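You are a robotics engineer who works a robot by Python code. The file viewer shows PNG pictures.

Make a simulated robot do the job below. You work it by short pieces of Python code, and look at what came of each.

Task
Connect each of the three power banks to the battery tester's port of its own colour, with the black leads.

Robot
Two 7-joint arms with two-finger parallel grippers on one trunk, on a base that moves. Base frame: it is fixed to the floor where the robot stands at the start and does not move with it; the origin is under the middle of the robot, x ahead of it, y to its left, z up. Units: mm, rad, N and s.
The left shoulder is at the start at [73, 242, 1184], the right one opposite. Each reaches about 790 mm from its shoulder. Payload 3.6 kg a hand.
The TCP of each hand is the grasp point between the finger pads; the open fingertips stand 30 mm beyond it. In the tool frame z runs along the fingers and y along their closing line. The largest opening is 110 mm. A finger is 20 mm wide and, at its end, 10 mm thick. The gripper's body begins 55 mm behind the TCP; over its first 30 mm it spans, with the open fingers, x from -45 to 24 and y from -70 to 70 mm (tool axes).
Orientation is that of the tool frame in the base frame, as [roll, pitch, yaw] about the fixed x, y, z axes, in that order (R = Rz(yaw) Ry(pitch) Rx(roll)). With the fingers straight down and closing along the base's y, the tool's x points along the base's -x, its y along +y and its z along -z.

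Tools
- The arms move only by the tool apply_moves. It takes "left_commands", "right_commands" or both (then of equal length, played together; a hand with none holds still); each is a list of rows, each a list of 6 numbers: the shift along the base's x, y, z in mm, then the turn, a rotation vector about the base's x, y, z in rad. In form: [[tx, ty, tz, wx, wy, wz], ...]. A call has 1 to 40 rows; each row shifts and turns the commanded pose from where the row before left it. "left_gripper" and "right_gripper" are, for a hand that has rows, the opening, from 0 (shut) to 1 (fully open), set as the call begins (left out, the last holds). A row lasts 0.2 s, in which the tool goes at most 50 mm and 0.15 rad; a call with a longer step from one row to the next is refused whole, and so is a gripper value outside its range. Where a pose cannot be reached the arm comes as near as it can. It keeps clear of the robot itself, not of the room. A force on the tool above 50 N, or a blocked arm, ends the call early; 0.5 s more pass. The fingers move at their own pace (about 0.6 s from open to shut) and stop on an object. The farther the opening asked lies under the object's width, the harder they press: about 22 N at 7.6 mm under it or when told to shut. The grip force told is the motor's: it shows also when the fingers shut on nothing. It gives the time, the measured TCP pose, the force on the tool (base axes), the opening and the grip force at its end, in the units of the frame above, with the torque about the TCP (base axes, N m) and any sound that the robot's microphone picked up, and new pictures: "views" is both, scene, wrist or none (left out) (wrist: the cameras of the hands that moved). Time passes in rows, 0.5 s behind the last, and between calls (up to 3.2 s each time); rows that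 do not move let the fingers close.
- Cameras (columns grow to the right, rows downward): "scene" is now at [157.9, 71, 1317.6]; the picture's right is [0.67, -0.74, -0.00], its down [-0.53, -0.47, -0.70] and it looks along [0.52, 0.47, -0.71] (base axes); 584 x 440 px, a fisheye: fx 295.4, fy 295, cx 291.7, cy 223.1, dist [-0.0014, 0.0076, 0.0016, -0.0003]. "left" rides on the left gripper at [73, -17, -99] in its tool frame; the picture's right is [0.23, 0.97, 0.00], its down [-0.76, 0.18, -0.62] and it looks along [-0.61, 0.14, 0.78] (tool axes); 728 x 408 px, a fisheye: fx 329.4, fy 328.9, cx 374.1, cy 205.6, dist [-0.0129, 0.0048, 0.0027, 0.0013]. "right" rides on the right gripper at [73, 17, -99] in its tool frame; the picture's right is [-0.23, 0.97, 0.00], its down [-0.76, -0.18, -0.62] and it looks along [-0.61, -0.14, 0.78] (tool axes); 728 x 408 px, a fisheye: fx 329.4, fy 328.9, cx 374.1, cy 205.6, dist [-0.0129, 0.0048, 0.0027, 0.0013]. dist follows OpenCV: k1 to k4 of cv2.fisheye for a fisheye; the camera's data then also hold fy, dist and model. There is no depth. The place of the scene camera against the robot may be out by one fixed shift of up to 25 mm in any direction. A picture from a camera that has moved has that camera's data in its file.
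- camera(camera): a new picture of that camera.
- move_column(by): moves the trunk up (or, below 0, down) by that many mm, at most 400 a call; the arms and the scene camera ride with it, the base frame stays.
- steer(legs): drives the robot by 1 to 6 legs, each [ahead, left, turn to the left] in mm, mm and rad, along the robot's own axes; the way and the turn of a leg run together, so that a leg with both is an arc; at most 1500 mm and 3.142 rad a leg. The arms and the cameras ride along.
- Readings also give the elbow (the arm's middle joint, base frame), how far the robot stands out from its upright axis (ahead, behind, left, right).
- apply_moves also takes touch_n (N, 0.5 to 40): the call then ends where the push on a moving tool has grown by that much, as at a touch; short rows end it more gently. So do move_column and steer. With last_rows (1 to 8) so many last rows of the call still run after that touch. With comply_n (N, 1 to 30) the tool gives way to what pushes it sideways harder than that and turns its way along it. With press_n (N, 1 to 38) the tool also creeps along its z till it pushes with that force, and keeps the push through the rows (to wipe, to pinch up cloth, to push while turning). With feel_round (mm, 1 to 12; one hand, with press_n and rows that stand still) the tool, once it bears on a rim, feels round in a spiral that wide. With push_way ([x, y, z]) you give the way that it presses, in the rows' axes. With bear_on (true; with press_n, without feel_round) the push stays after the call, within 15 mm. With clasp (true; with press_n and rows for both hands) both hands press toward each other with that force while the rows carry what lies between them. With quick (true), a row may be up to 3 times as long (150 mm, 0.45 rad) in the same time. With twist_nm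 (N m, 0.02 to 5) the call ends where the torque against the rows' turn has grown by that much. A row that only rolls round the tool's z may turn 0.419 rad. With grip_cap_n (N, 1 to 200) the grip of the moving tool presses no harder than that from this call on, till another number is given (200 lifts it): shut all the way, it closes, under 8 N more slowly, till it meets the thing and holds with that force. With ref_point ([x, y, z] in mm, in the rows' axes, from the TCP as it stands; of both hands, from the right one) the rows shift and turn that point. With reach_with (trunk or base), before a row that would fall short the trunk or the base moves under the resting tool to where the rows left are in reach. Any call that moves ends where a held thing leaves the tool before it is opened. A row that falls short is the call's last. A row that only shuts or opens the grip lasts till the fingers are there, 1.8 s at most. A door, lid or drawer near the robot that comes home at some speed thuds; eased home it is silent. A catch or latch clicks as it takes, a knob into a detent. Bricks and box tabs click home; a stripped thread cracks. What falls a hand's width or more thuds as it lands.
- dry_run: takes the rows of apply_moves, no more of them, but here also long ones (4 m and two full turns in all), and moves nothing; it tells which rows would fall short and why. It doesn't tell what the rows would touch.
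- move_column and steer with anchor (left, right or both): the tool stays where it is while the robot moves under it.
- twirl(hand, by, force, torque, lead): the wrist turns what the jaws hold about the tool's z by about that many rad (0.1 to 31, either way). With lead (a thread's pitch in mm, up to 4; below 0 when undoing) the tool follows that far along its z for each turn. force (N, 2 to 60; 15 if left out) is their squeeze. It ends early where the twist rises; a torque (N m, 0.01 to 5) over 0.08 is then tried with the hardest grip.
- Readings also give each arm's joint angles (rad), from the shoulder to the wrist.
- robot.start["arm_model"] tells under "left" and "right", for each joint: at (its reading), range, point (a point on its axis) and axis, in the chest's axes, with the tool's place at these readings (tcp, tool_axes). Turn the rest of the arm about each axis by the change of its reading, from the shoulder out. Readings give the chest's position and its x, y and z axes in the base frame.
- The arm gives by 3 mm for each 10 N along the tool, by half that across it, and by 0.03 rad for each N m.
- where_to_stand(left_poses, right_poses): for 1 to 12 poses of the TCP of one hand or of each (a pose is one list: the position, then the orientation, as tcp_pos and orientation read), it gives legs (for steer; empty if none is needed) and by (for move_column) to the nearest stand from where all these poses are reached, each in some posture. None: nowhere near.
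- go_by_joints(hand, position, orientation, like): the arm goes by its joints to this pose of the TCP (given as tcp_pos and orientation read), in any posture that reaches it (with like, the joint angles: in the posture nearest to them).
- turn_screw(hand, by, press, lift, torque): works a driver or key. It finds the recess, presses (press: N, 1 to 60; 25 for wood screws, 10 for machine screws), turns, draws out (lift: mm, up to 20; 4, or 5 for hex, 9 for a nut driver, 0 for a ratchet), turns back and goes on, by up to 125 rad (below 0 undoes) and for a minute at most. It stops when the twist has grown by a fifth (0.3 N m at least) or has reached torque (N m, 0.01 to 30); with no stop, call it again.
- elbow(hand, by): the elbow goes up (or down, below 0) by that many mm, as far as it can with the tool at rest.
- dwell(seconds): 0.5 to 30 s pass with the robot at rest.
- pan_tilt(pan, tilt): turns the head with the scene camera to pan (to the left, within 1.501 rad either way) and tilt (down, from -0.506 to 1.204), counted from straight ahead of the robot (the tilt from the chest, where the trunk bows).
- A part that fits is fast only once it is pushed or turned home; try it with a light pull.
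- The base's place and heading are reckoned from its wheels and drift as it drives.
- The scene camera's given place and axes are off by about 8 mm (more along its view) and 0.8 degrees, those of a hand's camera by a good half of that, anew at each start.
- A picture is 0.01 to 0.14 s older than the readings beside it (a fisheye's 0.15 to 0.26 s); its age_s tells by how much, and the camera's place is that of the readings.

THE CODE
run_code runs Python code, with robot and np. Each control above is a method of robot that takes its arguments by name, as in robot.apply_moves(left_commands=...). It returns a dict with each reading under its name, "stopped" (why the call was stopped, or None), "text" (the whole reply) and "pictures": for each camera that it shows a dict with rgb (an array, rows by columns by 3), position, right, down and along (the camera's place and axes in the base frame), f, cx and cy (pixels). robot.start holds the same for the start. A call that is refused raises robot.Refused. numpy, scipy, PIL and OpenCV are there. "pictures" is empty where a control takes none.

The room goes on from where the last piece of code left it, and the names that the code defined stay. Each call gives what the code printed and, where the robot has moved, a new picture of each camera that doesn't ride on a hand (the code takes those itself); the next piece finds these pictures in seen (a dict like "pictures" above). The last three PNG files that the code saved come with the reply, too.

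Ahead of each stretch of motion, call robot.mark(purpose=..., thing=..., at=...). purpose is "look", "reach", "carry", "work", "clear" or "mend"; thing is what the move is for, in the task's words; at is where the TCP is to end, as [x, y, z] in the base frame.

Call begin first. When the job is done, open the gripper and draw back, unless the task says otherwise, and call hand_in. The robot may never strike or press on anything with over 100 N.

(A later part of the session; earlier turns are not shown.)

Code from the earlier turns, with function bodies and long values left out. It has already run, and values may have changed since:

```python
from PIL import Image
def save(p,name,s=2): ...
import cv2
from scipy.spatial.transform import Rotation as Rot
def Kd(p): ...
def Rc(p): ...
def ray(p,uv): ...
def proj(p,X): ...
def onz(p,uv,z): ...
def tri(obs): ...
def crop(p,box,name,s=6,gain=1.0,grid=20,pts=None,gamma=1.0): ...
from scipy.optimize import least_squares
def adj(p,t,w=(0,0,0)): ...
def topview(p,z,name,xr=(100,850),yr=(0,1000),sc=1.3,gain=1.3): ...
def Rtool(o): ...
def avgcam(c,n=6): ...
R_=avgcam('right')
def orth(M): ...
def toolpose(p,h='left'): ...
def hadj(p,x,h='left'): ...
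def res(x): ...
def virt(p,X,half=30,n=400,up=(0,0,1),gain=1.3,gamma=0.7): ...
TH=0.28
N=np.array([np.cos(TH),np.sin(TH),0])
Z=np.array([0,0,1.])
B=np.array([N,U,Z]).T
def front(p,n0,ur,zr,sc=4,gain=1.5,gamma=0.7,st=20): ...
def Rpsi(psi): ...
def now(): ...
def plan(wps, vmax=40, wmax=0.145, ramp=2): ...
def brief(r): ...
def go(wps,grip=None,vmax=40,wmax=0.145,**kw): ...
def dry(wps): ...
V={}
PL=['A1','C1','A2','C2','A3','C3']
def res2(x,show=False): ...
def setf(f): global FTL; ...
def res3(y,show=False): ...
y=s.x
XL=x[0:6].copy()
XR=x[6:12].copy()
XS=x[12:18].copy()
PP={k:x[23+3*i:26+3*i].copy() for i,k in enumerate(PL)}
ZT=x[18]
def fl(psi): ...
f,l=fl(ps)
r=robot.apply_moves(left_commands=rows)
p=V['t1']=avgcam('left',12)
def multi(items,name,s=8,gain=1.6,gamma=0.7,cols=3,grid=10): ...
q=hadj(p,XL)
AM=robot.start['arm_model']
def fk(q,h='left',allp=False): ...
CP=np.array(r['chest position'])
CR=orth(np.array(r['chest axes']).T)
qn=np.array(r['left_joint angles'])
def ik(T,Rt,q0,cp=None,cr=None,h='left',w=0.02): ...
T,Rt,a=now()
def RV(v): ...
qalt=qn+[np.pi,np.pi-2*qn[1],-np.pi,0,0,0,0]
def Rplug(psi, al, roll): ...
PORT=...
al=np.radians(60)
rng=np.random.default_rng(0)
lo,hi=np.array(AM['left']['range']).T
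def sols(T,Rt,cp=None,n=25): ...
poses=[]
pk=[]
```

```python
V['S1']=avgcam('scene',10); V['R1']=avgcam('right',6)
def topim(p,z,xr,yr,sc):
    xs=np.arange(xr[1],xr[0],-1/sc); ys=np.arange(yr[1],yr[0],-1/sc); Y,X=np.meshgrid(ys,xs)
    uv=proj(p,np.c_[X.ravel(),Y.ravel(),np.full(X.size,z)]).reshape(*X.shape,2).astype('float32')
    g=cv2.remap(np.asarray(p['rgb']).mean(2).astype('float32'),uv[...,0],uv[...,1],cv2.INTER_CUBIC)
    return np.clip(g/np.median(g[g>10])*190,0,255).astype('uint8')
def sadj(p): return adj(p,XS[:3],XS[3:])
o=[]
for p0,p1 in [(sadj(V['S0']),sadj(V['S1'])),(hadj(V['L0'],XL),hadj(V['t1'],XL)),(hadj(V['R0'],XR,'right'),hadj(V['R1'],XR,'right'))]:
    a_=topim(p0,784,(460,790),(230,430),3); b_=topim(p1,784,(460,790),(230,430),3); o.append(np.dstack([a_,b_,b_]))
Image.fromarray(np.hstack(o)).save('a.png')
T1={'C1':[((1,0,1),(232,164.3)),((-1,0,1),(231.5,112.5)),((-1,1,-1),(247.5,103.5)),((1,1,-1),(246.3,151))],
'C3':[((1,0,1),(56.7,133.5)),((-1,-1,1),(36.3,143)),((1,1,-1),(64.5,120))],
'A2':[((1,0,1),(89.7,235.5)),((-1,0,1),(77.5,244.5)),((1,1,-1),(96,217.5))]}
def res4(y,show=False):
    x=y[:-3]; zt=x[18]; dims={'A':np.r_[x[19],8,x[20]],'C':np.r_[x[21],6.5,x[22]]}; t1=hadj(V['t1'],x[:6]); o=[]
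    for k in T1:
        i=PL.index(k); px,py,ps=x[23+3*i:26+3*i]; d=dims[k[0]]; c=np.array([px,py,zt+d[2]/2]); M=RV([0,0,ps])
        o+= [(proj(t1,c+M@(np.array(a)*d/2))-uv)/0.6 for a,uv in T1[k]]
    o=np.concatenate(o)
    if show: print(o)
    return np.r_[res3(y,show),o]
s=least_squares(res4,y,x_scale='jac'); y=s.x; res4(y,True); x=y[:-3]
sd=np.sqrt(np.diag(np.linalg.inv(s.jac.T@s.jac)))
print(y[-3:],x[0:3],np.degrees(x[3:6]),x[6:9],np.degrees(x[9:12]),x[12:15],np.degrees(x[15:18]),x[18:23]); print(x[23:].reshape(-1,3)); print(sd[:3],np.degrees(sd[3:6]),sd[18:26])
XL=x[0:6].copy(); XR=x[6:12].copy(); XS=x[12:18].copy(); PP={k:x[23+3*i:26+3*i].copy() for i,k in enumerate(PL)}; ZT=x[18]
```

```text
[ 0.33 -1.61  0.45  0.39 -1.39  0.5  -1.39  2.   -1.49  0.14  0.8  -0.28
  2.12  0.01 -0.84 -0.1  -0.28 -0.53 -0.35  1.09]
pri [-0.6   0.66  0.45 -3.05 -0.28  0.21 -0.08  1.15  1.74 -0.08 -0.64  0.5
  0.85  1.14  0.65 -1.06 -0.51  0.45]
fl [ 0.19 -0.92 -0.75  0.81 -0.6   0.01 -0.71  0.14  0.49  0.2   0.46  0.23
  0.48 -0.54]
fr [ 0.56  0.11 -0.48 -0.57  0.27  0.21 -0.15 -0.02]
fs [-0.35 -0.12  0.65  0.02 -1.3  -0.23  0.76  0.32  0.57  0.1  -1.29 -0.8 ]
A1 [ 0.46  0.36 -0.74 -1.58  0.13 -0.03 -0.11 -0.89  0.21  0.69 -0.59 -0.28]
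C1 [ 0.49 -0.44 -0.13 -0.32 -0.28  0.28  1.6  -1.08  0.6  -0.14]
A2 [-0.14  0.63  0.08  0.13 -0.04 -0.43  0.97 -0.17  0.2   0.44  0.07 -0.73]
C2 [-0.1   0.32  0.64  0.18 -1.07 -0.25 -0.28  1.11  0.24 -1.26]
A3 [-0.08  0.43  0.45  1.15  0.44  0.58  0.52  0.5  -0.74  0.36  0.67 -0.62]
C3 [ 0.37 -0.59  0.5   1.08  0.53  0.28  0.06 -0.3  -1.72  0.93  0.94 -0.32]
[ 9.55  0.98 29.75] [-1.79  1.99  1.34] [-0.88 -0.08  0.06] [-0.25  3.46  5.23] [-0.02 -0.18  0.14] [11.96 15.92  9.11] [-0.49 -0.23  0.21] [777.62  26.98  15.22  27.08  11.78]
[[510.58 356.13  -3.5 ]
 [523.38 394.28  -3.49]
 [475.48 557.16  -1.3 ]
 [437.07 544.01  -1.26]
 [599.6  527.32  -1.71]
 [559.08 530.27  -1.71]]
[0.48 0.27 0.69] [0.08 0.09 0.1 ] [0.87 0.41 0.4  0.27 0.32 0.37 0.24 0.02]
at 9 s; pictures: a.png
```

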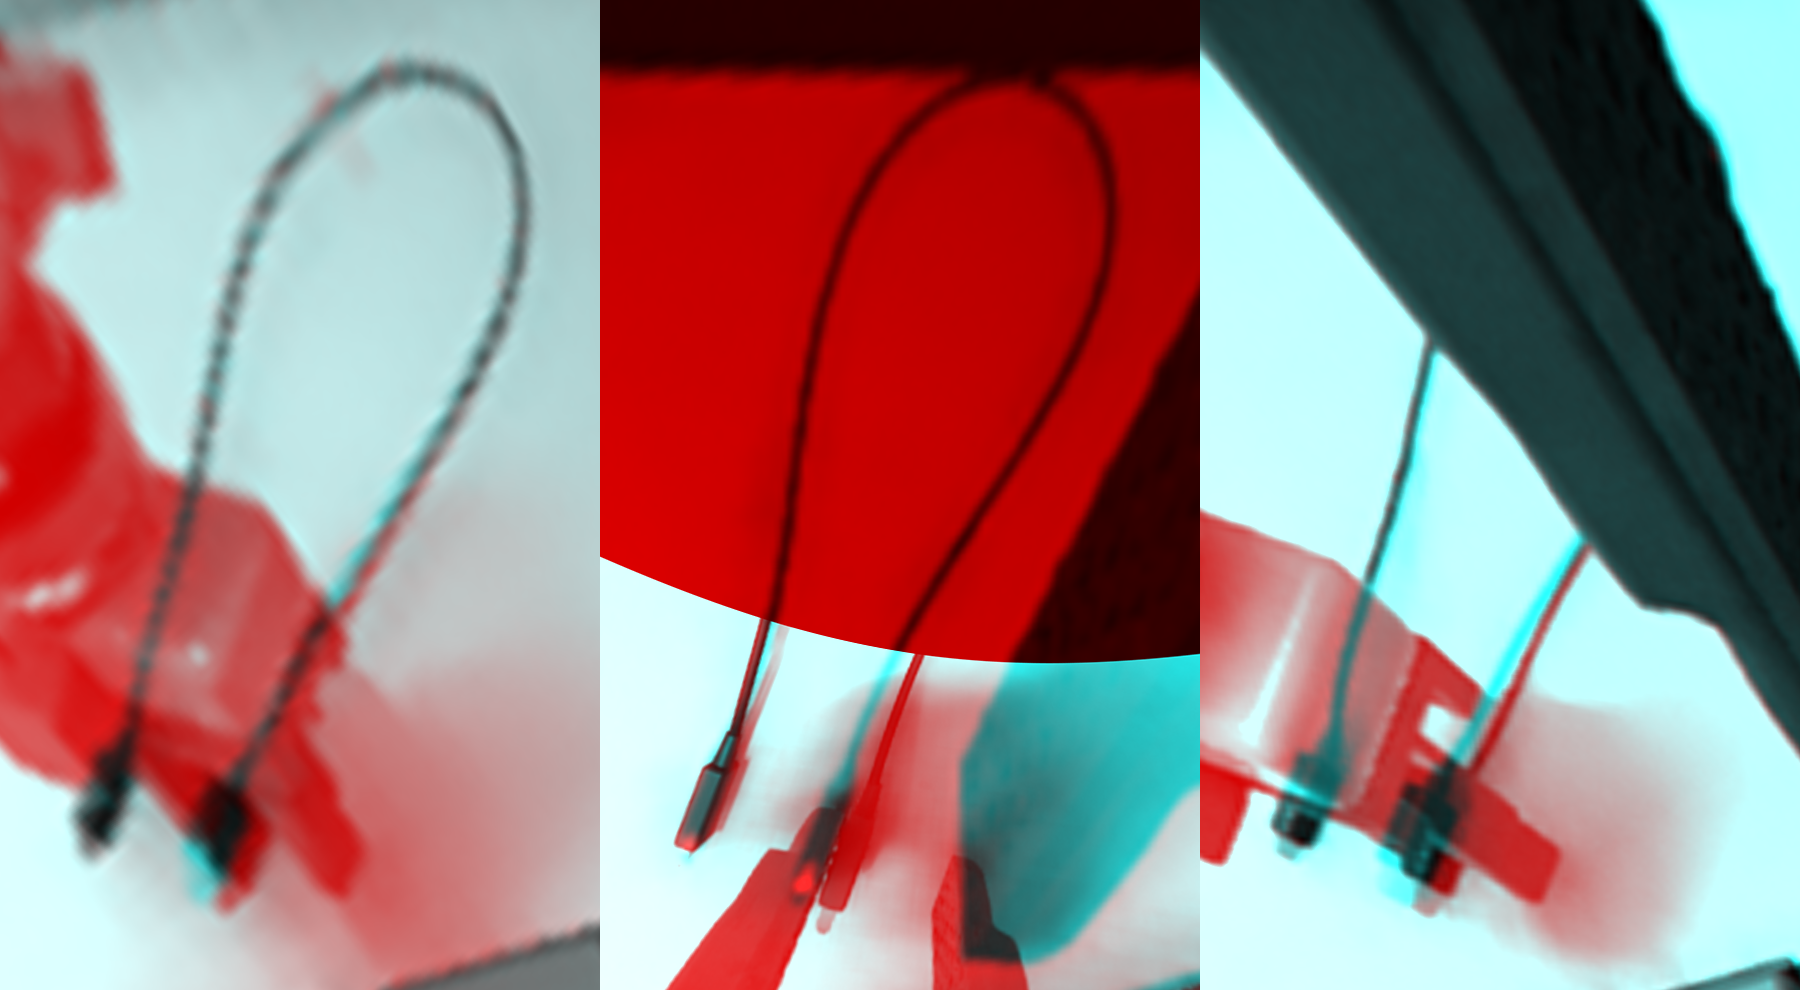

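```python
def pose6(T,Rr): return [float(v) for v in list(T)+list(Rot.from_matrix(Rr).as_euler('xyz'))]
def inspose(k,al,roll=np.pi/2,back=0,up=0):
    Rr=Rplug(TH,al,roll); return B@np.array(PORT[k])-(14+back)*N+up*Z-30*Rr[:,2],Rr
def pickpose(k,al,up=0):
    Rr=Rplug(PP[k][2],al,0); return np.r_[PP[k][:2],ZT+10+up]-30*Rr[:,2],Rr
import warnings; warnings.filterwarnings('ignore')
al=np.radians(55)
for ks,ps_ in [(['A1','C1'],[]),(['A1','C1'],['Bblue','Tblue']),(['A1','C1'],['Bred','Tred']),(['A1','C1'],['Byel','Tyel']),(['A2','C2'],['Byel','Tyel']),(['A2','C2'],['Bred','Tred']),(['A3','C3'],['Bred','Tred']),(['A3','C3'],['Byel','Tyel']),(['A2','C2','A3','C3'],['Byel','Tyel','Bred','Tred'])]:
    w_=robot.where_to_stand(left_poses=[pose6(*pickpose(k,al)) for k in ks]+[pose6(*inspose(k,al,back=b)) for k in ps_ for b in (0,30)])
    print(ks,ps_,w_['text'].replace('\n',' '))
S2=sadj(V['S0']); R2=hadj(V['R0'],XR,'right')
for nm,uv in [('legL foot',(141,315)),('legL foot2',(155,302)),('legR foot',(327,422)),('fan base',(375,431)),('wheel',(255,433))]: print(nm,onz(S2,uv,0),onz(S2,uv,0)@B)
print('fan base centre',onz(R2,(285,10),30))
for z in (100,200,300,400,600): print(z,onz(S2,(196,415),z),onz(S2,(255,433),z))
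crop(S2,(0,220,584,440),'a.png',3,1.8,20,gamma=0.7)
```

```text
['A1', 'C1'] [] legs: [[75.0, 75.0, 0.0], [0.0, 0.0, -0.262]] by: -100.0
['A1', 'C1'] ['Bblue', 'Tblue'] legs: [[75.0, 75.0, 0.0], [0.0, 0.0, -0.262]] by: -100.0
['A1', 'C1'] ['Bred', 'Tred'] legs: [[0.0, 75.0, 0.0], [0.0, 0.0, -0.262]] by: -100.0
['A1', 'C1'] ['Byel', 'Tyel'] legs: [[75.0, 75.0, 0.0], [0.0, 0.0, -0.262]] by: -100.0
['A2', 'C2'] ['Byel', 'Tyel'] legs: [[75.0, 150.0, 0.0]] by: -100.0
['A2', 'C2'] ['Bred', 'Tred'] legs: [[75.0, 150.0, 0.0]] by: 0.0
['A3', 'C3'] ['Bred', 'Tred'] legs: [[-75.0, 450.0, 0.0], [0.0, 0.0, -0.524]] by: -100.0
['A3', 'C3'] ['Byel', 'Tyel'] legs: [[75.0, 225.0, 0.0], [0.0, 0.0, -0.262]] by: -100.0
['A2', 'C2', 'A3', 'C3'] ['Byel', 'Tyel', 'Bred', 'Tred'] legs: [[-150.0, 825.0, 0.0], [0.0, 0.0, -1.571]] by: -100.0
legL foot [  99.58 1080.9     0.  ] [ 394.41 1011.29    0.  ]
legL foot2 [ 206.06 1093.33    0.  ] [500.19 993.81   0.  ]
legR foot [375.76  57.42   0.  ] [376.99 -48.66   0.  ]
fan base [ 468.42 -133.22    0.  ] [ 413.36 -257.49    0.  ]
wheel [137.57 246.41   0.  ] [200.31 198.8    0.  ]
fan base centre [ 336.76 -220.23   30.  ]
100 [ 17.71 448.13 100.  ] [140.01 234.39 100.  ]
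200 [ 30.11 418.68 200.  ] [142.44 222.37 200.  ]
300 [ 42.51 389.24 300.  ] [144.87 210.35 300.  ]
400 [ 54.92 359.79 400.  ] [147.31 198.33 400.  ]
600 [ 79.72 300.9  600.  ] [152.17 174.28 600.  ]
at 9 s; pictures: scene, a.png
```

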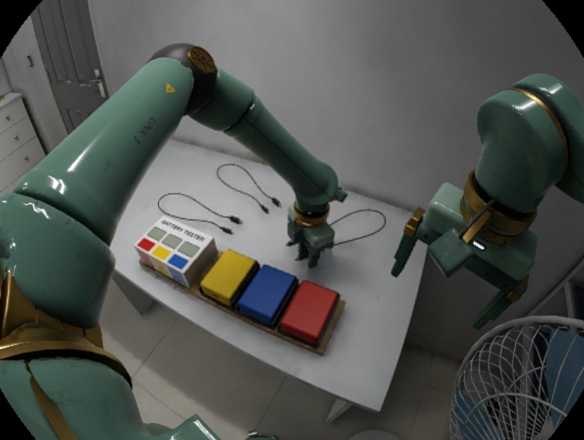

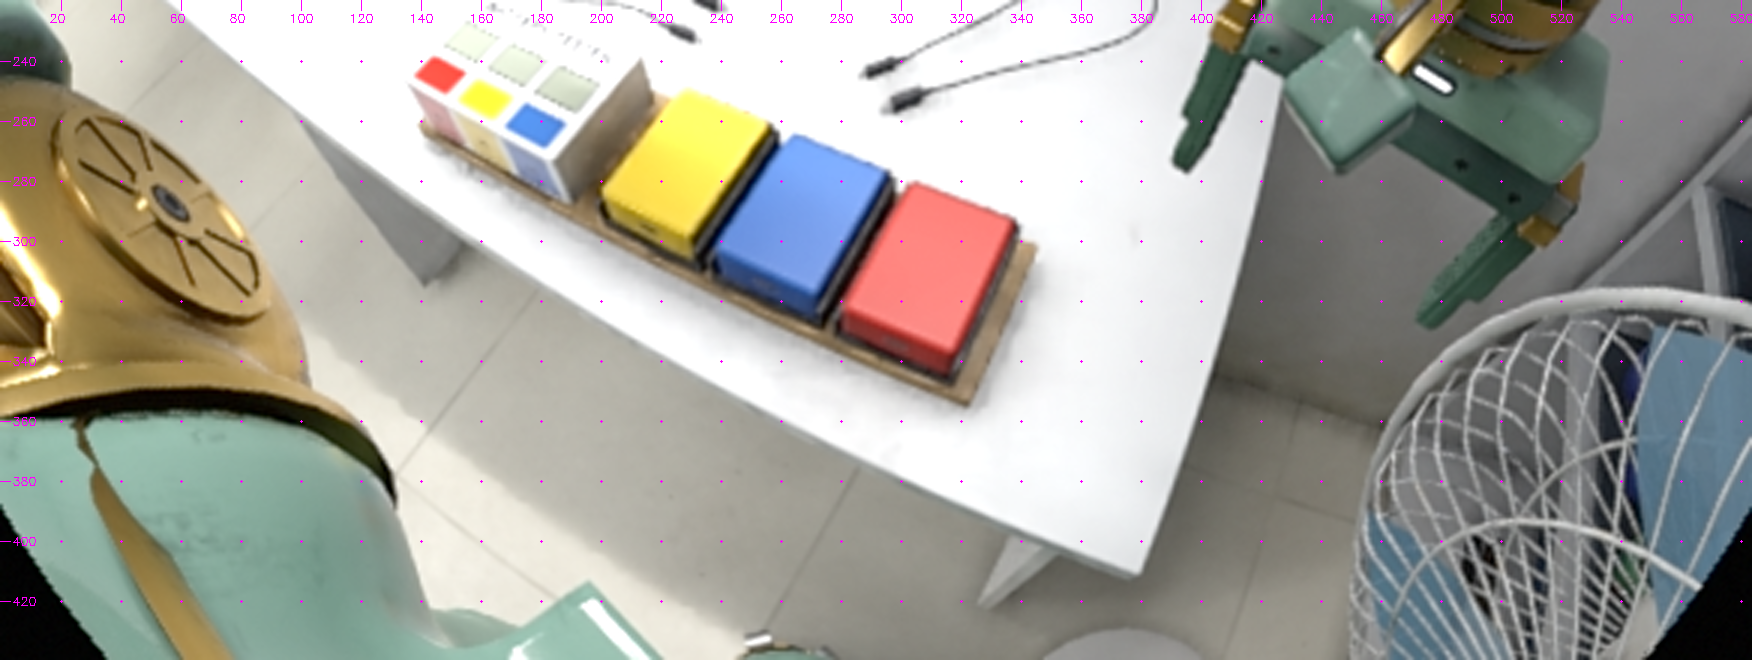

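```python
import time
def rel(T,Rr,st):
    M=RV([0,0,-st[2]]); return M@(T-[st[0],st[1],st[3]])+[4,-1,0],M@Rr
t0=time.time()
al=np.radians(58)
for st in [(0,75,-.26,-100),(50,75,-.26,-100),(50,100,-.4,-100),(75,150,-.26,-100),(25,150,-.4,-100),(25,200,-.5,-100),(75,225,-.26,-100),(0,250,-.7,-100)]:
    o=[]
    for nm,(T_,Rr) in [(k,pickpose(k,al)) for k in PL]+[(k,inspose(k,al,back=35)) for k in PORT]:
        w_=robot.where_to_stand(left_poses=[pose6(*rel(T_,Rr,st))])
        o.append(nm+':'+('ok' if w_['legs']==[] and w_['by']==0 else ('z%d'%w_['by'] if w_['legs']==[] else '--')))
    print(st,' '.join(o),round(time.time()-t0))
    if time.time()-t0>100: break
# fan rim
obs=[(S2,u) for u in [(452,430),(456,385),(470,347),(495,326),(530,318),(575,322)]]+[(R2,u) for u in [(235,80),(256,130),(250,165),(170,265),(110,305),(40,342)]]
def fr(x):
    c=x[:3]; n_=np.array([np.cos(x[3])*np.cos(x[5]),np.sin(x[3])*np.cos(x[5]),np.sin(x[5])]); o=[]
    for p,u in obs:
        a,d=ray(p,u); X=a+d*((c-a)@n_)/(d@n_); o.append(np.linalg.norm(X-c)-x[4])
    return o+[x[5]*20,(x[4]-200)/20]
s_=least_squares(fr,[450,-150,800,0.2,200,0]); print(s_.x,s_.fun)
```

```text
(0, 75, -0.26, -100) A1:z-300 C1:z-300 A2:-- C2:-- A3:-- C3:-- Bred:ok Bblue:ok Byel:ok Tblue:ok Tyel:ok Tred:ok 3
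(50, 75, -0.26, -100) A1:z-200 C1:z-200 A2:-- C2:z-100 A3:-- C3:-- Bred:z100 Bblue:ok Byel:ok Tblue:ok Tyel:ok Tred:ok 6
(50, 100, -0.4, -100) A1:z-200 C1:z-100 A2:-- C2:z-100 A3:-- C3:-- Bred:z100 Bblue:ok Byel:ok Tblue:z100 Tyel:ok Tred:ok 8
(75, 150, -0.26, -100) A1:z-100 C1:z-100 A2:ok C2:ok A3:-- C3:z-200 Bred:z200 Bblue:z100 Byel:ok Tblue:ok Tyel:ok Tred:ok 11
(25, 150, -0.4, -100) A1:z-200 C1:z-200 A2:z-100 C2:ok A3:-- C3:-- Bred:z100 Bblue:ok Byel:ok Tblue:ok Tyel:z100 Tred:ok 14
(25, 200, -0.5, -100) A1:z-200 C1:z-200 A2:ok C2:ok A3:-- C3:-- Bred:-- Bblue:z100 Byel:ok Tblue:ok Tyel:z100 Tred:z100 17
(75, 225, -0.26, -100) A1:z-100 C1:z-200 A2:ok C2:ok A3:z-100 C3:z-100 Bred:-- Bblue:-- Byel:z100 Tblue:ok Tyel:ok Tred:ok 20
(0, 250, -0.7, -100) A1:z-100 C1:z-100 A2:ok C2:ok A3:-- C3:-- Bred:-- Bblue:-- Byel:ok Tblue:ok Tyel:z100 Tred:z100 23
[ 314.33 -183.33  998.59   -0.61  192.97   -0.02] [-0.99 -6.06  1.24  1.59 -0.73 -0.38  4.87  0.44  0.17  0.01 -1.02  0.84
 -0.46 -0.35]
at 9 s; pictures: scene
```

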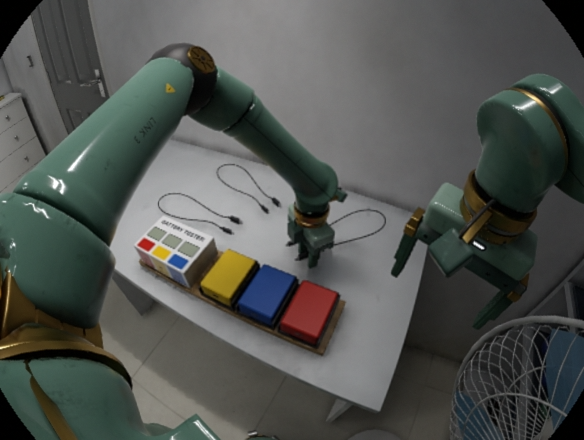

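```python
t0=time.time()
def stand(n,u,h,dz=0):
    p=B@[n,u,0]; return (p[0],p[1],h,dz)
for nuh in [(110,480,-1.29),(130,520,-1.29),(130,560,-1.29),(90,480,-1.0),(130,520,-1.0),(110,740,-1.29),(110,800,-1.29),(60,760,-1.29),(60,700,-1.29),(20,600,-1.29),(110,780,-1.57),(60,740,-1.57)]:
    st=stand(*nuh); o=[]
    for nm,(T_,Rr) in [(k,pickpose(k,al)) for k in PL]+[(k,inspose(k,al,back=30)) for k in PORT]:
        w_=robot.where_to_stand(left_poses=[pose6(*rel(T_,Rr,st))])
        o.append(nm+':'+('ok' if w_['legs']==[] and w_['by']==0 else ('z%d'%w_['by'] if w_['legs']==[] else '--')))
    print(nuh,' '.join(o),round(time.time()-t0))
```

```text
(110, 480, -1.29) A1:z-200 C1:z-200 A2:ok C2:ok A3:-- C3:z-100 Bred:ok Bblue:ok Byel:-- Tblue:-- Tyel:-- Tred:ok 3
(130, 520, -1.29) A1:z-200 C1:z-200 A2:ok C2:ok A3:z-100 C3:ok Bred:ok Bblue:ok Byel:-- Tblue:-- Tyel:-- Tred:-- 6
(130, 560, -1.29) A1:z-300 C1:z-300 A2:ok C2:ok A3:z-100 C3:ok Bred:z-100 Bblue:ok Byel:ok Tblue:-- Tyel:-- Tred:-- 9
(90, 480, -1.0) A1:z-300 C1:z-300 A2:ok C2:ok A3:z-100 C3:z-100 Bred:ok Bblue:ok Byel:-- Tblue:-- Tyel:-- Tred:ok 12
(130, 520, -1.0) A1:z-300 C1:z-200 A2:ok C2:ok A3:z-100 C3:ok Bred:z-100 Bblue:ok Byel:ok Tblue:-- Tyel:-- Tred:-- 15
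(110, 740, -1.29) A1:-- C1:-- A2:ok C2:ok A3:z-200 C3:z-100 Bred:-- Bblue:z-100 Byel:ok Tblue:ok Tyel:ok Tred:ok 19
(110, 800, -1.29) A1:-- C1:-- A2:ok C2:ok A3:z-200 C3:z-100 Bred:z-200 Bblue:-- Byel:z-100 Tblue:ok Tyel:ok Tred:ok 22
(60, 760, -1.29) A1:-- C1:-- A2:ok C2:ok A3:-- C3:z-200 Bred:-- Bblue:z-100 Byel:ok Tblue:ok Tyel:ok Tred:ok 26
(60, 700, -1.29) A1:-- C1:-- A2:ok C2:ok A3:-- C3:z-200 Bred:z-100 Bblue:z-100 Byel:ok Tblue:ok Tyel:ok Tred:ok 30
(20, 600, -1.29) A1:-- C1:-- A2:ok C2:ok A3:-- C3:-- Bred:ok Bblue:ok Byel:ok Tblue:ok Tyel:ok Tred:ok 33
(110, 780, -1.57) A1:-- C1:-- A2:ok C2:ok A3:-- C3:-- Bred:z-100 Bblue:z-100 Byel:ok Tblue:ok Tyel:ok Tred:ok 36
(60, 740, -1.57) A1:-- C1:-- A2:ok C2:ok A3:-- C3:-- Bred:z-100 Bblue:ok Byel:ok Tblue:ok Tyel:ok Tred:ok 39
at 9 s; pictures: scene
```

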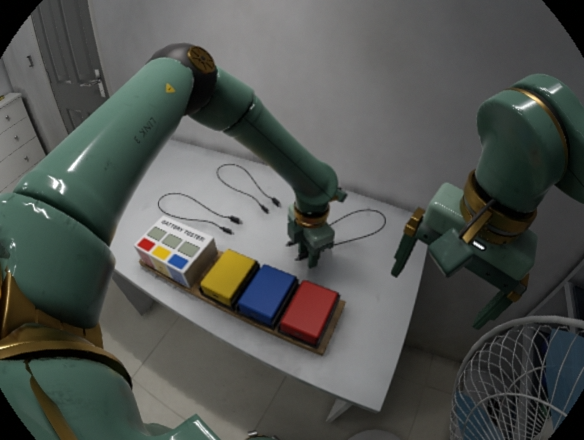

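```python
m=AM['left']; Pm=np.array(m['point']); Am=np.array(m['axis'])
def inter(idx):
    A=np.zeros((3,3));b=np.zeros(3)
    for i in idx:
        a=Am[i]/np.linalg.norm(Am[i]); M=np.eye(3)-np.outer(a,a); A+=M;b+=M@Pm[i]
    return np.linalg.solve(A,b)
SH=inter([0,1,2]); WR=inter([4,5,6]); print(SH,WR,np.linalg.norm(WR-m['tcp']))
LW=np.linalg.norm(WR-m['tcp'])
q4s=np.linspace(lo[3],hi[3],60); ds=[]
for v in q4s:
    q=np.array(m['at']);q[3]=v; p_,R1,_,_=fk(q); ds.append(np.linalg.norm(p_-LW*R1[:,2]-SH))
ds=np.array(ds); print(np.c_[q4s,ds][::6].T)
An=Am/np.linalg.norm(Am,axis=1)[:,None]; AT=np.array(m['at'])
def Rr_(a,t): return cv2.Rodrigues(a*t)[0]
def sp1(a,u,v):
    u=u-a*(a@u); v=v-a*(a@v); return np.arctan2(a@np.cross(u,v),u@v)
def dec3(Rm,a1,a2,a3):
    v=Rm@a3; c=a1@a2; A=(a1@v-c*(a2@a3))/(1-c*c); Bq=(a2@a3-c*(a1@v))/(1-c*c); g=(1-A*A-Bq*Bq-2*A*Bq*c)/(1-c*c)
    if g<0: return []
    out=[]
    for sg in (1,-1):
        z=A*a1+Bq*a2+sg*np.sqrt(g)*np.cross(a1,a2); t2=sp1(a2,a3,z); t1=sp1(a1,z,v)
        R3=(Rr_(a1,t1)@Rr_(a2,t2)).T@Rm; out.append((t1,t2,sp1(a3,a2,R3@a2)))
    return out
wrap=lambda a:(a+np.pi)%(2*np.pi)-np.pi
def chest(st): 
    M=RV([0,0,st[2]]); return np.array([st[0],st[1],st[3]])+M@np.array([49.5,0.8,1186.4]),M@CR
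def allik(T,Rt,cp,cr,ns=36):
    W=cr.T@(T-LW*Rt[:,2]-cp); d=np.linalg.norm(W-SH); i0=ds.argmax()
    if d>ds.max() or d<ds.min(): return []
    q4=np.interp(-d,-ds[i0:],q4s[i0:]); R4=Rr_(An[3],q4-AT[3]); w0=R4@(WR-Pm[3])+Pm[3]-SH; w0/=np.linalg.norm(w0); w1=(W-SH)/d
    ax=np.cross(w0,w1); R0=Rr_(ax/np.linalg.norm(ax),np.arctan2(np.linalg.norm(ax),w0@w1)); out=[]
    Rg=cr.T@Rt@orth(np.array(m['tool_axes']).T).T
    for s_ in np.linspace(0,2*np.pi,ns,endpoint=False):
        Rs=Rr_(w1,s_)@R0; el=cp+cr@(SH+Rs@(Pm[3]-SH)); ws=None
        for t in dec3(Rs,*An[:3]):
            qa=wrap(AT[:3]+t)
            if (qa<lo[:3]).any() or (qa>hi[:3]).any(): continue
            if ws is None: ws=dec3((Rs@R4).T@Rg,*An[4:])
            for w_ in ws:
                q=np.r_[qa,q4,wrap(AT[4:]+w_)]; mg=min((q-lo).min(),(hi-q).min())
                if mg>0: out.append((mg,q,el))
    return sorted(out,key=lambda s:-s[0])
def best(T,Rt,st,sg):
    cp,cr=chest(st)
    for mg,q,el in allik(T,Rt,cp,cr):
        e=el@B; ec=cr.T@(el-cp)
        if q[1]<1.4 and q[5]*sg>0 and (e[2]>930 or e[0]<250) and (ec[1]>200 or abs(ec[0])>200): return mg,q,e
    return None
al=np.radians(56)
for nuh,ks in [((130,480,-1.29,-150),['A1','C1','Bblue','Bred']),((130,480,-1.29,-100),['A1','C1','Bblue']),((110,780,-1.29,-150),['A2','C2','A3','C3','Byel','Tblue','Tyel','Tred','Bred'])]:
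    st=stand(*nuh); print(nuh)
    for k in ks:
        T_,Rq=pickpose(k,al) if k in PL else inspose(k,al)
        for sg in (1,-1): print('  ',k,sg,*(best(T_,Rq,st,sg) or ['-']))
```

```text
[ 19.41 241.41   0.25] [249.79 466.9  171.21] 189.98217503954547
[[  0.03   0.29   0.54   0.79   1.04   1.3    1.55   1.8    2.05   2.3 ]
 [600.92 602.18 593.89 576.21 549.4  513.9  470.28 419.23 361.57 298.25]]
(130, 480, -1.29, -150)
   A1 1 0.42290029124827955 [ 1.86  0.3   2.14  1.39 -0.1   2.33  1.74] [ 488.33  121.39 1058.23]
   A1 -1 0.42290029124827955 [ 1.86  0.3   2.14  1.39 -1.53 -2.33  0.31] [ 488.33  121.39 1058.23]
   C1 1 0.47928394401445606 [ 1.77  0.33  2.03  1.4  -0.1   2.38  1.55] [ 498.29  124.54 1035.37]
   C1 -1 0.47915880840309777 [ 1.77  0.33  2.03  1.4  -1.44 -2.38  0.21] [ 498.29  124.54 1035.37]
   Bblue 1 -
   Bblue -1 -
   Bred 1 -
   Bred -1 -
(130, 480, -1.29, -100)
   A1 1 0.43906829641344336 [1.67 0.29 2.13 1.3  0.03 2.37 1.68] [ 485.89  120.9  1054.18]
   A1 -1 0.43906829641344336 [ 1.67  0.29  2.13  1.3  -1.33 -2.37  0.32] [ 485.89  120.9  1054.18]
   C1 1 0.4306595537319615 [1.68 0.37 2.13 1.32 0.02 2.29 1.68] [ 509.12  130.92 1055.83]
   C1 -1 0.4306595537319615 [ 1.68  0.37  2.13  1.32 -1.45 -2.29  0.2 ] [ 509.12  130.92 1055.83]
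   Bblue 1 -
   Bblue -1 -
(110, 780, -1.29, -150)
   A2 1 0.18886233228387006 [2.68 0.75 2.26 2.24 1.69 1.25 2.81] [ 581.07  574.23 1198.18]
   A2 -1 0.26832302423360055 [ 2.68  0.75  2.26  2.24 -0.75 -1.26  0.37] [ 581.07  574.23 1198.18]
   C2 1 0.129121698927539 [2.74 0.78 2.34 2.38 1.89 1.22 2.62] [ 586.6   585.37 1199.3 ]
   C2 -1 0.129121698927539 [ 2.74  0.78  2.34  2.38 -0.59 -1.22  0.15] [ 586.6   585.37 1199.3 ]
   A3 1 0.5734035916981912 [-0.58  1.22  0.69  1.35 -1.19  1.07 -1.52] [651.72 754.45 951.96]
   A3 -1 0.5242799304288801 [ 1.79  0.56  2.04  1.35 -0.25 -2.25  1.57] [ 541.34  461.59 1038.82]
   C3 1 0.35325394058386417 [-0.8   1.16  0.84  1.58 -1.2   0.93 -1.38] [646.97 785.41 956.97]
   C3 -1 0.48610591621667165 [ 1.8   0.45  2.02  1.58 -0.14 -2.38  1.56] [ 512.15  442.04 1041.74]
   Byel 1 -
   Byel -1 -
   Tblue 1 -
   Tblue -1 -
   Tyel 1 -
   Tyel -1 -
   Tred 1 -
   Tred -1 -
   Bred 1 0.32705923569390016 [ 1.47  0.19 -1.9   1.1   2.31  2.43  2.67] [385.7  411.73 948.59]
   Bred -1 0.46312493103106744 [ 1.55  0.16 -2.06  1.1   1.19 -2.4   1.47] [376.69 405.86 968.78]
at 9 s; pictures: none, as the robot has not moved
```

```python
def okpost(T,Rt,st,ns=24):
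    cp,cr=chest(st); W=T-LW*Rt[:,2]
    if np.hypot(*(W[:2]-st[:2]))<175 and W[2]<1100: return []
    out=[]
    for mg,q,el in allik(T,Rt,cp,cr,ns):
        e=el@B; ec=cr.T@(el-cp); mid=(e+W@B)/2
        if (e[2]>935 or e[0]<255) and (mid[2]>850 or mid[0]<265) and (ec[1]>200 or abs(ec[0])>200): out.append((min(mg,q[3]-0.45),q,e))
    return out
for nuh in [(110,780,-1.29,0),(110,780,-1.29,-100),(60,720,-1.29,-100)]:
    st=stand(*nuh); print(nuh)
    for k in ['Bblue','Byel','Tblue','Tred']:
        ss=okpost(*inspose(k,al),st,36); print(' ',k,len(ss))
        for s_ in ss[:3]: print('     ',round(s_[0],2),s_[1],s_[2])
import itertools
t0=time.time(); TAB={}
names=PL+list(PORT); PS={k:(pickpose(k,al) if k in PL else inspose(k,al,back=10)) for k in names}
for nuh in itertools.product((20,80,140),range(100,900,100),(0.2,-0.3,-0.8,-1.3),(-200,-100,0)):
    st=stand(*nuh); TAB[nuh]=[max([s_[0] for s_ in okpost(*PS[k],st,14) if s_[1][1]<1.5] or [-1]) for k in names]
print(time.time()-t0)
for grp in [['A1','C1','Bblue','Tblue'],['A1','C1','Bblue'],['A1','C1','Byel','Tyel'],['A1','C1','Bred','Tred'],['A2','C2','Byel','Tyel'],['A2','C2','Bblue','Tblue'],['A2','C2','Bred','Tred'],['A3','C3','Bred','Tred'],['A3','C3','Byel','Tyel'],PL,list(PORT)]:
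    ii=[names.index(k) for k in grp]; rk=sorted(TAB,key=lambda k:-min(TAB[k][i] for i in ii))[:6]
    print(grp,[(k,round(float(min(TAB[k][i] for i in ii)),2)) for k in rk])
```

```text
(110, 780, -1.29, 0)
  Bblue 16
      0.56 [ 0.77  0.16 -1.17  1.04 -0.01 -2.26  1.14] [375.15 520.78 936.12]
      0.49 [ 0.85  0.18 -1.34  1.04  0.23 -2.37  1.28] [381.76 505.31 949.58]
      0.4 [ 0.93  0.2  -1.51  1.04  0.47 -2.46  1.43] [384.88 490.01 964.43]
  Byel 0
  Tblue 0
  Tred 0
(110, 780, -1.29, -100)
  Bblue 1
      0.09 [ 1.68  0.07 -2.48  1.44  1.84 -2.66  2.16] [ 357.71  400.1  1048.61]
  Byel 0
  Tblue 0
  Tred 0
(60, 720, -1.29, -100)
  Bblue 0
  Byel 0
  Tblue 0
  Tred 0
10.460929155349731
['A1', 'C1', 'Bblue', 'Tblue'] [((80, 100, -0.3, 0), 0.33), ((140, 100, -0.3, 0), 0.2), ((80, 100, -0.8, 0), 0.06), ((20, 100, -0.3, -100), 0.05), ((80, 100, -0.3, -100), 0.04), ((20, 100, -0.8, 0), 0.03)]
['A1', 'C1', 'Bblue'] [((80, 100, -0.3, 0), 0.33), ((20, 200, -0.8, 0), 0.32), ((20, 100, -0.8, 0), 0.21), ((140, 100, -0.3, 0), 0.2), ((80, 100, -0.8, 0), 0.19), ((20, 200, -0.8, -100), 0.16)]
['A1', 'C1', 'Byel', 'Tyel'] [((140, 200, -0.3, 0), 0.26), ((80, 100, -0.3, 0), 0.19), ((80, 200, -0.3, -100), 0.14), ((140, 100, -0.3, 0), 0.14), ((140, 100, -0.8, 0), 0.12), ((140, 200, -0.3, -100), 0.12)]
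['A1', 'C1', 'Bred', 'Tred'] [((20, 100, -0.8, 0), 0.15), ((20, 100, -0.8, -100), 0.08), ((20, 100, -0.3, -100), 0.08), ((20, 100, 0.2, -200), -1.0), ((20, 100, 0.2, -100), -1.0), ((20, 100, 0.2, 0), -1.0)]
['A2', 'C2', 'Byel', 'Tyel'] [((140, 100, 0.2, 0), 0.51), ((20, 300, -0.3, 0), 0.47), ((140, 200, 0.2, 0), 0.47), ((80, 200, 0.2, 0), 0.46), ((20, 200, -0.3, 0), 0.44), ((140, 200, -0.3, 0), 0.41)]
['A2', 'C2', 'Bblue', 'Tblue'] [((140, 100, 0.2, 0), 0.47), ((20, 200, -0.3, 0), 0.47), ((80, 100, -0.3, 0), 0.38), ((20, 700, -0.8, -100), 0.38), ((20, 800, -1.3, 0), 0.36), ((20, 700, -1.3, 0), 0.32)]
['A2', 'C2', 'Bred', 'Tred'] [((20, 400, -0.3, 0), 0.37), ((20, 500, -0.8, 0), 0.36), ((20, 400, -0.8, 0), 0.29), ((20, 100, -0.3, 0), 0.27), ((80, 400, -0.3, 0), 0.21), ((20, 100, 0.2, -100), 0.17)]
['A3', 'C3', 'Bred', 'Tred'] [((20, 400, -0.8, -100), 0.08), ((80, 400, -0.3, 0), 0.05), ((20, 500, -0.8, 0), -0.02), ((20, 400, -0.8, 0), -0.04), ((20, 100, 0.2, -200), -1.0), ((20, 100, 0.2, -100), -1.0)]
['A3', 'C3', 'Byel', 'Tyel'] [((140, 200, -0.3, 0), 0.41), ((80, 200, -0.3, -100), 0.14), ((140, 200, -0.3, -100), 0.12), ((140, 100, -0.3, 0), 0.11), ((140, 200, 0.2, -100), -0.03), ((80, 200, -0.8, 0), -0.08)]
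['A1', 'C1', 'A2', 'C2', 'A3', 'C3'] [((80, 300, -0.8, 0), 0.4), ((80, 300, -0.8, -100), 0.36), ((140, 400, -0.8, 0), 0.32), ((80, 500, -1.3, -100), 0.31), ((20, 300, -0.8, -100), 0.31), ((140, 300, -0.8, 0), 0.29)]
['Bred', 'Bblue', 'Byel', 'Tblue', 'Tyel', 'Tred'] [((20, 100, 0.2, 0), 0.48), ((20, 100, -0.3, 0), 0.29), ((20, 100, 0.2, -100), 0.1), ((20, 100, -0.3, -100), 0.05), ((20, 100, -0.8, 0), 0.03), ((20, 100, 0.2, -200), -1.0)]
at 9 s; pictures: none, as the robot has not moved
```

```python
t0=time.time(); TAB={}
for nuh in itertools.product((20,50,80,110,140),(80,120,160,200,240),(0.0,-0.2,-0.4,-0.6),(0,)):
    st=stand(*nuh); TAB[nuh]=[max([s_[0] for s_ in okpost(*PS[k],st,30) if s_[1][1]<1.5] or [-1]) for k in names]
for grp in [['A1','C1','Bblue','Tblue'],['A1','C1','A2','C2','Bblue','Tblue','Byel','Tyel'],['A1','C1','A2','C2','Bblue','Tblue','Bred','Tred'],['A2','C2','Bred','Tred'],['A3','C3','Byel','Tyel']]:
    ii=[names.index(k) for k in grp]; rk=sorted(TAB,key=lambda k:-min(TAB[k][i] for i in ii))[:8]
    print(grp,[(k[:3],round(float(min(TAB[k][i] for i in ii)),2)) for k in rk])
st=stand(70,125,-0.35); print(st)
for k in ['A1','C1','Bblue','Tblue','C2','A2','Tred']:
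    ss=[s_ for s_ in okpost(*PS[k],st,24) if s_[1][1]<1.57]; print(k,len(ss))
    for s_ in sorted(ss,key=lambda s:(s[1][5]>0,s[1][2])): 
        if s_[0]>0.1: print('     ',round(s_[0],2),s_[1],s_[2].round())
```

```text
['A1', 'C1', 'Bblue', 'Tblue'] [((110, 160, -0.4), 0.37), ((140, 80, -0.2), 0.37), ((140, 120, -0.2), 0.37), ((110, 120, -0.2), 0.33), ((80, 160, -0.4), 0.32), ((110, 80, -0.2), 0.31), ((50, 200, -0.6), 0.31), ((140, 80, 0.0), 0.27)]
['A1', 'C1', 'A2', 'C2', 'Bblue', 'Tblue', 'Byel', 'Tyel'] [((140, 120, -0.2), 0.37), ((110, 120, -0.2), 0.33), ((110, 80, -0.2), 0.3), ((140, 80, 0.0), 0.27), ((110, 160, -0.4), 0.24), ((140, 80, -0.2), 0.24), ((80, 80, -0.4), 0.23), ((80, 120, -0.4), 0.21)]
['A1', 'C1', 'A2', 'C2', 'Bblue', 'Tblue', 'Bred', 'Tred'] [((80, 80, -0.4), 0.25), ((50, 80, -0.4), 0.19), ((50, 120, -0.4), 0.17), ((50, 80, -0.6), 0.15), ((80, 80, -0.2), 0.13), ((20, 120, -0.6), 0.12), ((20, 160, -0.6), 0.1), ((80, 80, -0.6), 0.09)]
['A2', 'C2', 'Bred', 'Tred'] [((20, 160, -0.2), 0.52), ((80, 80, 0.0), 0.46), ((50, 120, 0.0), 0.43), ((80, 80, -0.2), 0.39), ((20, 160, 0.0), 0.36), ((20, 120, -0.2), 0.36), ((50, 80, -0.2), 0.36), ((50, 120, -0.2), 0.35)]
['A3', 'C3', 'Byel', 'Tyel'] [((140, 240, -0.2), 0.48), ((140, 200, -0.2), 0.41), ((140, 240, -0.4), 0.39), ((110, 240, -0.4), 0.39), ((110, 200, -0.4), 0.34), ((140, 160, -0.2), 0.3), ((110, 240, -0.6), 0.26), ((140, 200, -0.4), 0.23)]
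(np.float64(32.72942461123974), np.float64(139.47682518833432), -0.35, 0)
A1 14
      0.22 [ 1.22 -0.18  1.59  0.83 -0.9  -2.5   0.28] [ 473.   98. 1033.]
      0.24 [ 1.32 -0.16  1.85  0.83 -1.26 -2.31  0.19] [ 484.   94. 1054.]
      0.28 [ 1.41 -0.13  2.1   0.83 -1.58 -2.17  0.16] [ 497.   96. 1075.]
      0.22 [ 1.49 -0.06  2.35  0.83 -1.87 -2.06  0.19] [ 511.  104. 1093.]
      0.12 [ 1.52  0.49 -2.45  0.83 -1.57  2.17  2.48] [ 566.  224. 1105.]
      0.38 [ 1.43  0.56 -2.16  0.83 -1.88  2.31  2.45] [ 565.  243. 1090.]
      0.36 [ 1.32  0.6  -1.86  0.83 -2.24  2.5   2.37] [ 560.  257. 1071.]
      0.22 [ 1.22 -0.18  1.59  0.83  0.27  2.5   1.45] [ 473.   98. 1033.]
      0.24 [ 1.32 -0.16  1.85  0.83  0.19  2.31  1.63] [ 484.   94. 1054.]
      0.28 [ 1.41 -0.13  2.1   0.83  0.05  2.17  1.79] [ 497.   96. 1075.]
      0.22 [ 1.49 -0.06  2.35  0.83 -0.11  2.06  1.94] [ 511.  104. 1093.]
C1 14
      0.2 [ 1.15 -0.05  1.39  0.71 -0.58 -2.67  0.39] [ 491.  134. 1018.]
      0.26 [ 1.23 -0.05  1.64  0.71 -0.98 -2.46  0.25] [ 498.  128. 1036.]
      0.26 [ 1.32 -0.04  1.9   0.71 -1.33 -2.3   0.18] [ 508.  126. 1054.]
      0.26 [ 1.4   0.    2.14  0.71 -1.63 -2.18  0.17] [ 518.  129. 1071.]
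      0.18 [ 1.47  0.06  2.39  0.71 -1.92 -2.1   0.2 ] [ 529.  137. 1086.]
      0.18 [ 1.47  0.54 -2.38  0.71 -1.71  2.26  2.33] [ 566.  240. 1094.]
      0.26 [ 1.38  0.59 -2.09  0.71 -2.04  2.4   2.28] [ 563.  255. 1080.]
      0.26 [ 1.28  0.62 -1.79  0.71 -2.41  2.59  2.17] [ 558.  266. 1064.]
      0.2 [ 1.15 -0.05  1.39  0.71  0.32  2.67  1.29] [ 491.  134. 1018.]
      0.26 [ 1.23 -0.05  1.64  0.71  0.25  2.46  1.48] [ 498.  128. 1036.]
      0.26 [ 1.32 -0.04  1.9   0.71  0.13  2.3   1.64] [ 508.  126. 1054.]
      0.26 [ 1.4   0.    2.14  0.71 -0.02  2.18  1.78] [ 518.  129. 1071.]
      0.18 [ 1.47  0.06  2.39  0.71 -0.2   2.1   1.91] [ 529.  137. 1086.]
Bblue 16
      0.17 [ 0.28  0.84 -2.08  2.   -0.5  -2.7   1.57] [409. 445. 957.]
      0.51 [-0.03  0.91 -1.68  2.   -0.96 -2.24  1.26] [369. 489. 973.]
      0.51 [-0.37  0.89 -1.26  2.   -1.28 -1.9   1.13] [319. 521. 990.]
      0.5 [-0.65  0.79 -0.9   2.   -1.54 -1.62  1.08] [ 262.  538. 1006.]
      0.31 [-0.85  0.63 -0.62  2.   -1.81 -1.37  1.11] [ 202.  540. 1021.]
      0.19 [-0.97  0.45 -0.4   2.   -2.09 -1.16  1.21] [ 143.  525. 1034.]
      0.12 [-1.04  0.24 -0.23  2.   -2.41 -1.01  1.4 ] [  90.  496. 1043.]
      0.17 [ 0.28  0.84 -2.08  2.    0.35  2.7   2.42] [409. 445. 957.]
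      0.2 [-0.03  0.91 -1.68  2.    0.58  2.24  2.8 ] [369. 489. 973.]
      0.2 [-0.85  0.63 -0.62  2.    0.56  1.37 -2.81] [ 202.  540. 1021.]
      0.19 [-0.97  0.45 -0.4   2.    0.42  1.16 -2.56] [ 143.  525. 1034.]
      0.12 [-1.04  0.24 -0.23  2.    0.19  1.01 -2.28] [  90.  496. 1043.]
Tblue 6
      0.34 [-0.64  1.11 -1.25  1.71 -0.94 -2.52  1.97] [ 338.  561. 1063.]
      0.18 [-0.97  1.01 -0.78  1.71 -1.31 -2.18  1.82] [ 292.  577. 1086.]
      0.15 [-0.97  1.01 -0.78  1.71  0.3   2.18 -2.85] [ 292.  577. 1086.]
      0.13 [-1.03 -0.22  0.7   1.71 -0.83  1.48 -1.26] [  16.  403. 1044.]
C2 15
      0.24 [-0.66  0.81  0.66  1.35  2.62 -1.63  1.74] [ 303.  550. 1028.]
      0.36 [-0.52  0.69  0.77  1.35  2.5  -1.84  1.91] [294. 528. 993.]
      0.44 [-0.38  0.59  0.89  1.35  2.43 -2.07  2.07] [293. 499. 961.]
      0.12 [ 1.35  0.77  2.44  1.35 -0.5  -2.46  0.9 ] [ 557.  354. 1086.]
      0.2 [-0.95  1.08  0.47  1.35 -0.9   1.33 -2.52] [ 346.  572. 1099.]
      0.35 [-0.8   0.94  0.56  1.35 -1.2   1.46 -2.42] [ 321.  565. 1064.]
      0.49 [-0.66  0.81  0.66  1.35 -1.5   1.63 -2.38] [ 303.  550. 1028.]
      0.61 [-0.52  0.69  0.77  1.35 -1.8   1.84 -2.39] [294. 528. 993.]
      0.53 [-0.38  0.59  0.89  1.35 -2.12  2.07 -2.47] [293. 499. 961.]
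      0.12 [1.35 0.77 2.44 1.35 0.73 2.46 2.14] [ 557.  354. 1086.]
A2 20
      0.41 [ 0.27  1.55 -1.35  1.15 -2.46 -1.4   0.95] [ 460.  525. 1150.]
      0.12 [-0.82  1.43 -0.03  1.15 -2.74 -1.38  1.09] [ 433.  542. 1134.]
      0.21 [-0.47  0.91  0.55  1.15  2.66 -1.74  1.76] [ 350.  536. 1023.]
      0.34 [-0.35  0.79  0.69  1.15  2.52 -1.93  1.91] [343. 517. 993.]
      0.44 [-0.23  0.69  0.82  1.15  2.43 -2.14  2.06] [344. 493. 966.]
      0.47 [-0.09  0.61  0.97  1.15  2.37 -2.39  2.22] [351. 465. 945.]
      0.13 [ 1.22  0.7   2.33  1.15 -0.05 -2.74  1.32] [ 548.  346. 1058.]
      0.1 [ 1.34  0.8   2.46  1.15 -0.54 -2.41  1.01] [ 554.  365. 1088.]
      0.18 [-0.82  1.43 -0.03  1.15 -0.38  1.38 -2.83] [ 433.  542. 1134.]
      0.33 [-0.78  1.29  0.15  1.15 -0.67  1.4  -2.68] [ 406.  552. 1111.]
      0.44 [-0.69  1.16  0.29  1.15 -0.96  1.47 -2.56] [ 382.  555. 1084.]
      0.52 [-0.59  1.03  0.42  1.15 -1.26  1.59 -2.48] [ 363.  549. 1054.]
      0.55 [-0.47  0.91  0.55  1.15 -1.56  1.74 -2.46] [ 350.  536. 1023.]
      0.52 [-0.35  0.79  0.69  1.15 -1.86  1.93 -2.48] [343. 517. 993.]
      0.44 [-0.23  0.69  0.82  1.15 -2.2   2.14 -2.56] [344. 493. 966.]
      0.28 [-0.09  0.61  0.97  1.15 -2.57  2.39 -2.73] [351. 465. 945.]
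      0.13 [1.22 0.7  2.33 1.15 0.73 2.73 2.1 ] [ 548.  346. 1058.]
      0.1 [1.34 0.8  2.46 1.15 0.77 2.4  2.33] [ 554.  365. 1088.]
Tred 13
      0.17 [-0.91  1.05 -0.96  1.39 -0.81 -2.69  2.45] [ 302.  575. 1083.]
      0.22 [-0.94 -0.08  0.93  1.39 -0.96  1.78 -1.25] [  50.  437. 1022.]
      0.24 [-0.8  -0.16  1.15  1.39 -1.22  1.9  -1.15] [ 55. 406. 991.]
      0.19 [-0.64 -0.21  1.38  1.39 -1.5   2.06 -1.1 ] [ 71. 378. 961.]
      0.18 [-0.48 -0.22  1.63  1.39 -1.8   2.28 -1.12] [ 97. 356. 933.]
      0.21 [-0.31 -0.19  1.87  1.39 -2.19  2.57 -1.25] [131. 341. 909.]
at 9 s; pictures: none, as the robot has not moved
```

```python
def camclr(T,Rt,el):
    W=T-LW*Rt[:,2]; c=T+Rt@[83,-19,-112]; d=el-W; t=np.clip((c-W)@d/(d@d),0,1); return np.linalg.norm(W+t*d-c)
def wts(T_,Rq,st):
    w_=robot.where_to_stand(left_poses=[pose6(*rel(T_,Rq,st))])
    return 'ok' if w_['legs']==[] and w_['by']==0 else ('z%d'%w_['by'] if w_['legs']==[] else '--')
for nuh in [(110,130,-0.25),(140,120,-0.25),(110,160,-0.45),(140,160,-0.5),(170,140,-0.3)]:
  st=stand(*nuh); cp,cr=chest(st); print(nuh,np.array(st))
  for k in ['A1','C1','A3','Bblue','Byel','Tblue','Tred']:
    o=[]
    for ad in (50,56):
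        T_,Rq=pickpose(k,np.radians(ad)) if k in PL else inspose(k,np.radians(ad),back=20)
        ss=okpost(T_,Rq,st,36); d=np.linalg.norm(T_-LW*Rq[:,2]-cp-cr@SH)
        o.append(f"{ad}: {wts(T_,Rq,st)} d={d:.0f} mg={max([s[0] for s in ss] or [-1]):.2f} clr={max([camclr(T_,Rq,B@s[2]) for s in ss if s[0]>0.1] or [-1]):.0f}")
    print('  ',k,' | '.join(o))
```

```text
(110, 130, -0.25) [ 69.79 155.34  -0.25   0.  ]
   A1 50: z-100 d=542 mg=0.37 clr=82 | 56: z-100 d=563 mg=0.46 clr=66
   C1 50: z-100 d=549 mg=0.45 clr=83 | 56: z-200 d=570 mg=0.41 clr=66
   A3 50: -- d=592 mg=0.12 clr=106 | 56: z-300 d=609 mg=-1.00 clr=-1
   Bblue 50: ok d=378 mg=0.53 clr=115 | 56: ok d=381 mg=0.54 clr=115
   Byel 50: ok d=399 mg=0.62 clr=115 | 56: ok d=397 mg=0.61 clr=115
   Tblue 50: ok d=439 mg=0.48 clr=115 | 56: ok d=434 mg=0.49 clr=115
   Tred 50: z-100 d=499 mg=0.31 clr=115 | 56: z-100 d=490 mg=0.24 clr=115
(140, 120, -0.25) [101.39 154.02  -0.25   0.  ]
   A1 50: z-100 d=514 mg=0.23 clr=87 | 56: z-100 d=535 mg=0.32 clr=78
   C1 50: z-100 d=522 mg=0.38 clr=84 | 56: z-100 d=542 mg=0.38 clr=79
   A3 50: z-200 d=570 mg=0.40 clr=110 | 56: z-200 d=588 mg=0.19 clr=103
   Bblue 50: ok d=389 mg=0.58 clr=115 | 56: ok d=392 mg=0.59 clr=115
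   Byel 50: ok d=411 mg=0.68 clr=114 | 56: ok d=410 mg=0.62 clr=112
   Tblue 50: ok d=453 mg=0.47 clr=115 | 56: ok d=449 mg=0.44 clr=111
   Tred 50: z-100 d=513 mg=0.27 clr=115 | 56: z-100 d=505 mg=0.27 clr=115
(110, 160, -0.45) [ 61.5  184.17  -0.45   0.  ]
   A1 50: z-100 d=514 mg=0.23 clr=89 | 56: z-100 d=535 mg=0.32 clr=78
   C1 50: z-100 d=521 mg=0.38 clr=90 | 56: z-100 d=542 mg=0.38 clr=79
   A3 50: z-200 d=569 mg=0.41 clr=111 | 56: -- d=587 mg=0.20 clr=104
   Bblue 50: ok d=389 mg=0.58 clr=115 | 56: ok d=392 mg=0.59 clr=115
   Byel 50: ok d=412 mg=0.55 clr=113 | 56: ok d=411 mg=0.50 clr=110
   Tblue 50: ok d=454 mg=0.36 clr=110 | 56: ok d=449 mg=0.27 clr=108
   Tred 50: z-100 d=513 mg=0.20 clr=115 | 56: z-100 d=505 mg=0.19 clr=115
(140, 160, -0.5) [ 90.33 192.46  -0.5    0.  ]
   A1 50: ok d=481 mg=0.27 clr=96 | 56: z-100 d=503 mg=0.21 clr=88
   C1 50: z-100 d=488 mg=0.28 clr=98 | 56: z-100 d=509 mg=0.28 clr=90
   A3 50: -- d=544 mg=0.44 clr=113 | 56: z-200 d=562 mg=0.34 clr=108
   Bblue 50: ok d=405 mg=0.65 clr=115 | 56: ok d=409 mg=-1.00 clr=-1
   Byel 50: ok d=429 mg=0.52 clr=111 | 56: ok d=429 mg=0.44 clr=106
   Tblue 50: ok d=472 mg=0.23 clr=103 | 56: ok d=468 mg=0.23 clr=105
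   Tred 50: -- d=532 mg=0.14 clr=115 | 56: -- d=525 mg=0.12 clr=115
(170, 140, -0.3) [124.69 181.53  -0.3    0.  ]
   A1 50: z-100 d=489 mg=0.25 clr=96 | 56: z-200 d=511 mg=0.20 clr=81
   C1 50: z-100 d=494 mg=0.26 clr=91 | 56: z-100 d=515 mg=0.29 clr=84
   A3 50: z-100 d=535 mg=0.48 clr=114 | 56: z-200 d=553 mg=0.36 clr=111
   Bblue 50: ok d=403 mg=0.64 clr=115 | 56: ok d=408 mg=0.66 clr=115
   Byel 50: ok d=423 mg=0.59 clr=114 | 56: ok d=423 mg=0.61 clr=111
   Tblue 50: ok d=462 mg=0.39 clr=109 | 56: ok d=459 mg=0.30 clr=107
   Tred 50: z-100 d=519 mg=0.20 clr=115 | 56: z-100 d=512 mg=0.21 clr=115
at 9 s; pictures: scene
```

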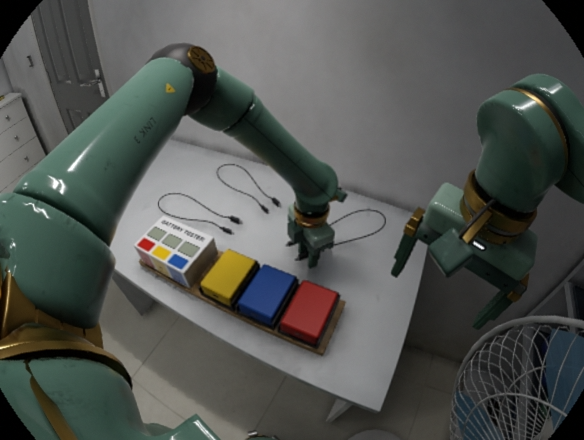

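```python
T,Rt,a=now(); f,l=fl(a)
robot.mark(purpose='mend',thing='wide plug of the first black lead (it did not tip; lift clear for a slanted grip)',at=[float(T[0]),float(T[1]+4),930.])
r=go([(T[0]+1.5,T[1]+4,T[2]+15,a),(T[0]+1.5,T[1]+4,930,a+0.3)])
robot.mark(purpose='look',thing='floor, table leg and fan beside the base',at=[float(T[0]),float(T[1]+4),930.])
r=robot.pan_tilt(pan=0.1,tilt=1.15); print(r['chest position'],r['right_elbow'])
V['S2']=avgcam('scene',4); crop(V['S2'],(0,0,584,440),'a.png',3,1.5,20,gamma=0.7)
```

```text
{'stopped': None, 'time': 10.0, 'left_tcp_pos': [509.0, 337.0, 929.9], 'left_orientation': [-3.141, -0.003, -0.059], 'left_contact_force': [1.0, -0.4, -0.4], 'left_moment': [0.01, 0.01, -0.03], 'left_width': 34.5, 'left_gripper_force': 0.0, 'left_joint angles': [-0.89, 2.405, 0.522, 1.653, 2.279, -1.075, -2.344], 'left_elbow': [293.9, 441.7, 1286.2]}
{"left joints allow a turn about the tool's z of": [0.873, -5.411]}
at [507.79 335.93 931.23] -3.1991 err [-0.37 -1.38  1.23] tilt mrad [ 2.46 -0.95]
[55.2, 0.1, 1185.8] [370.8, -219.0, 1282.2]
at 11 s; pictures: scene, a.png
```

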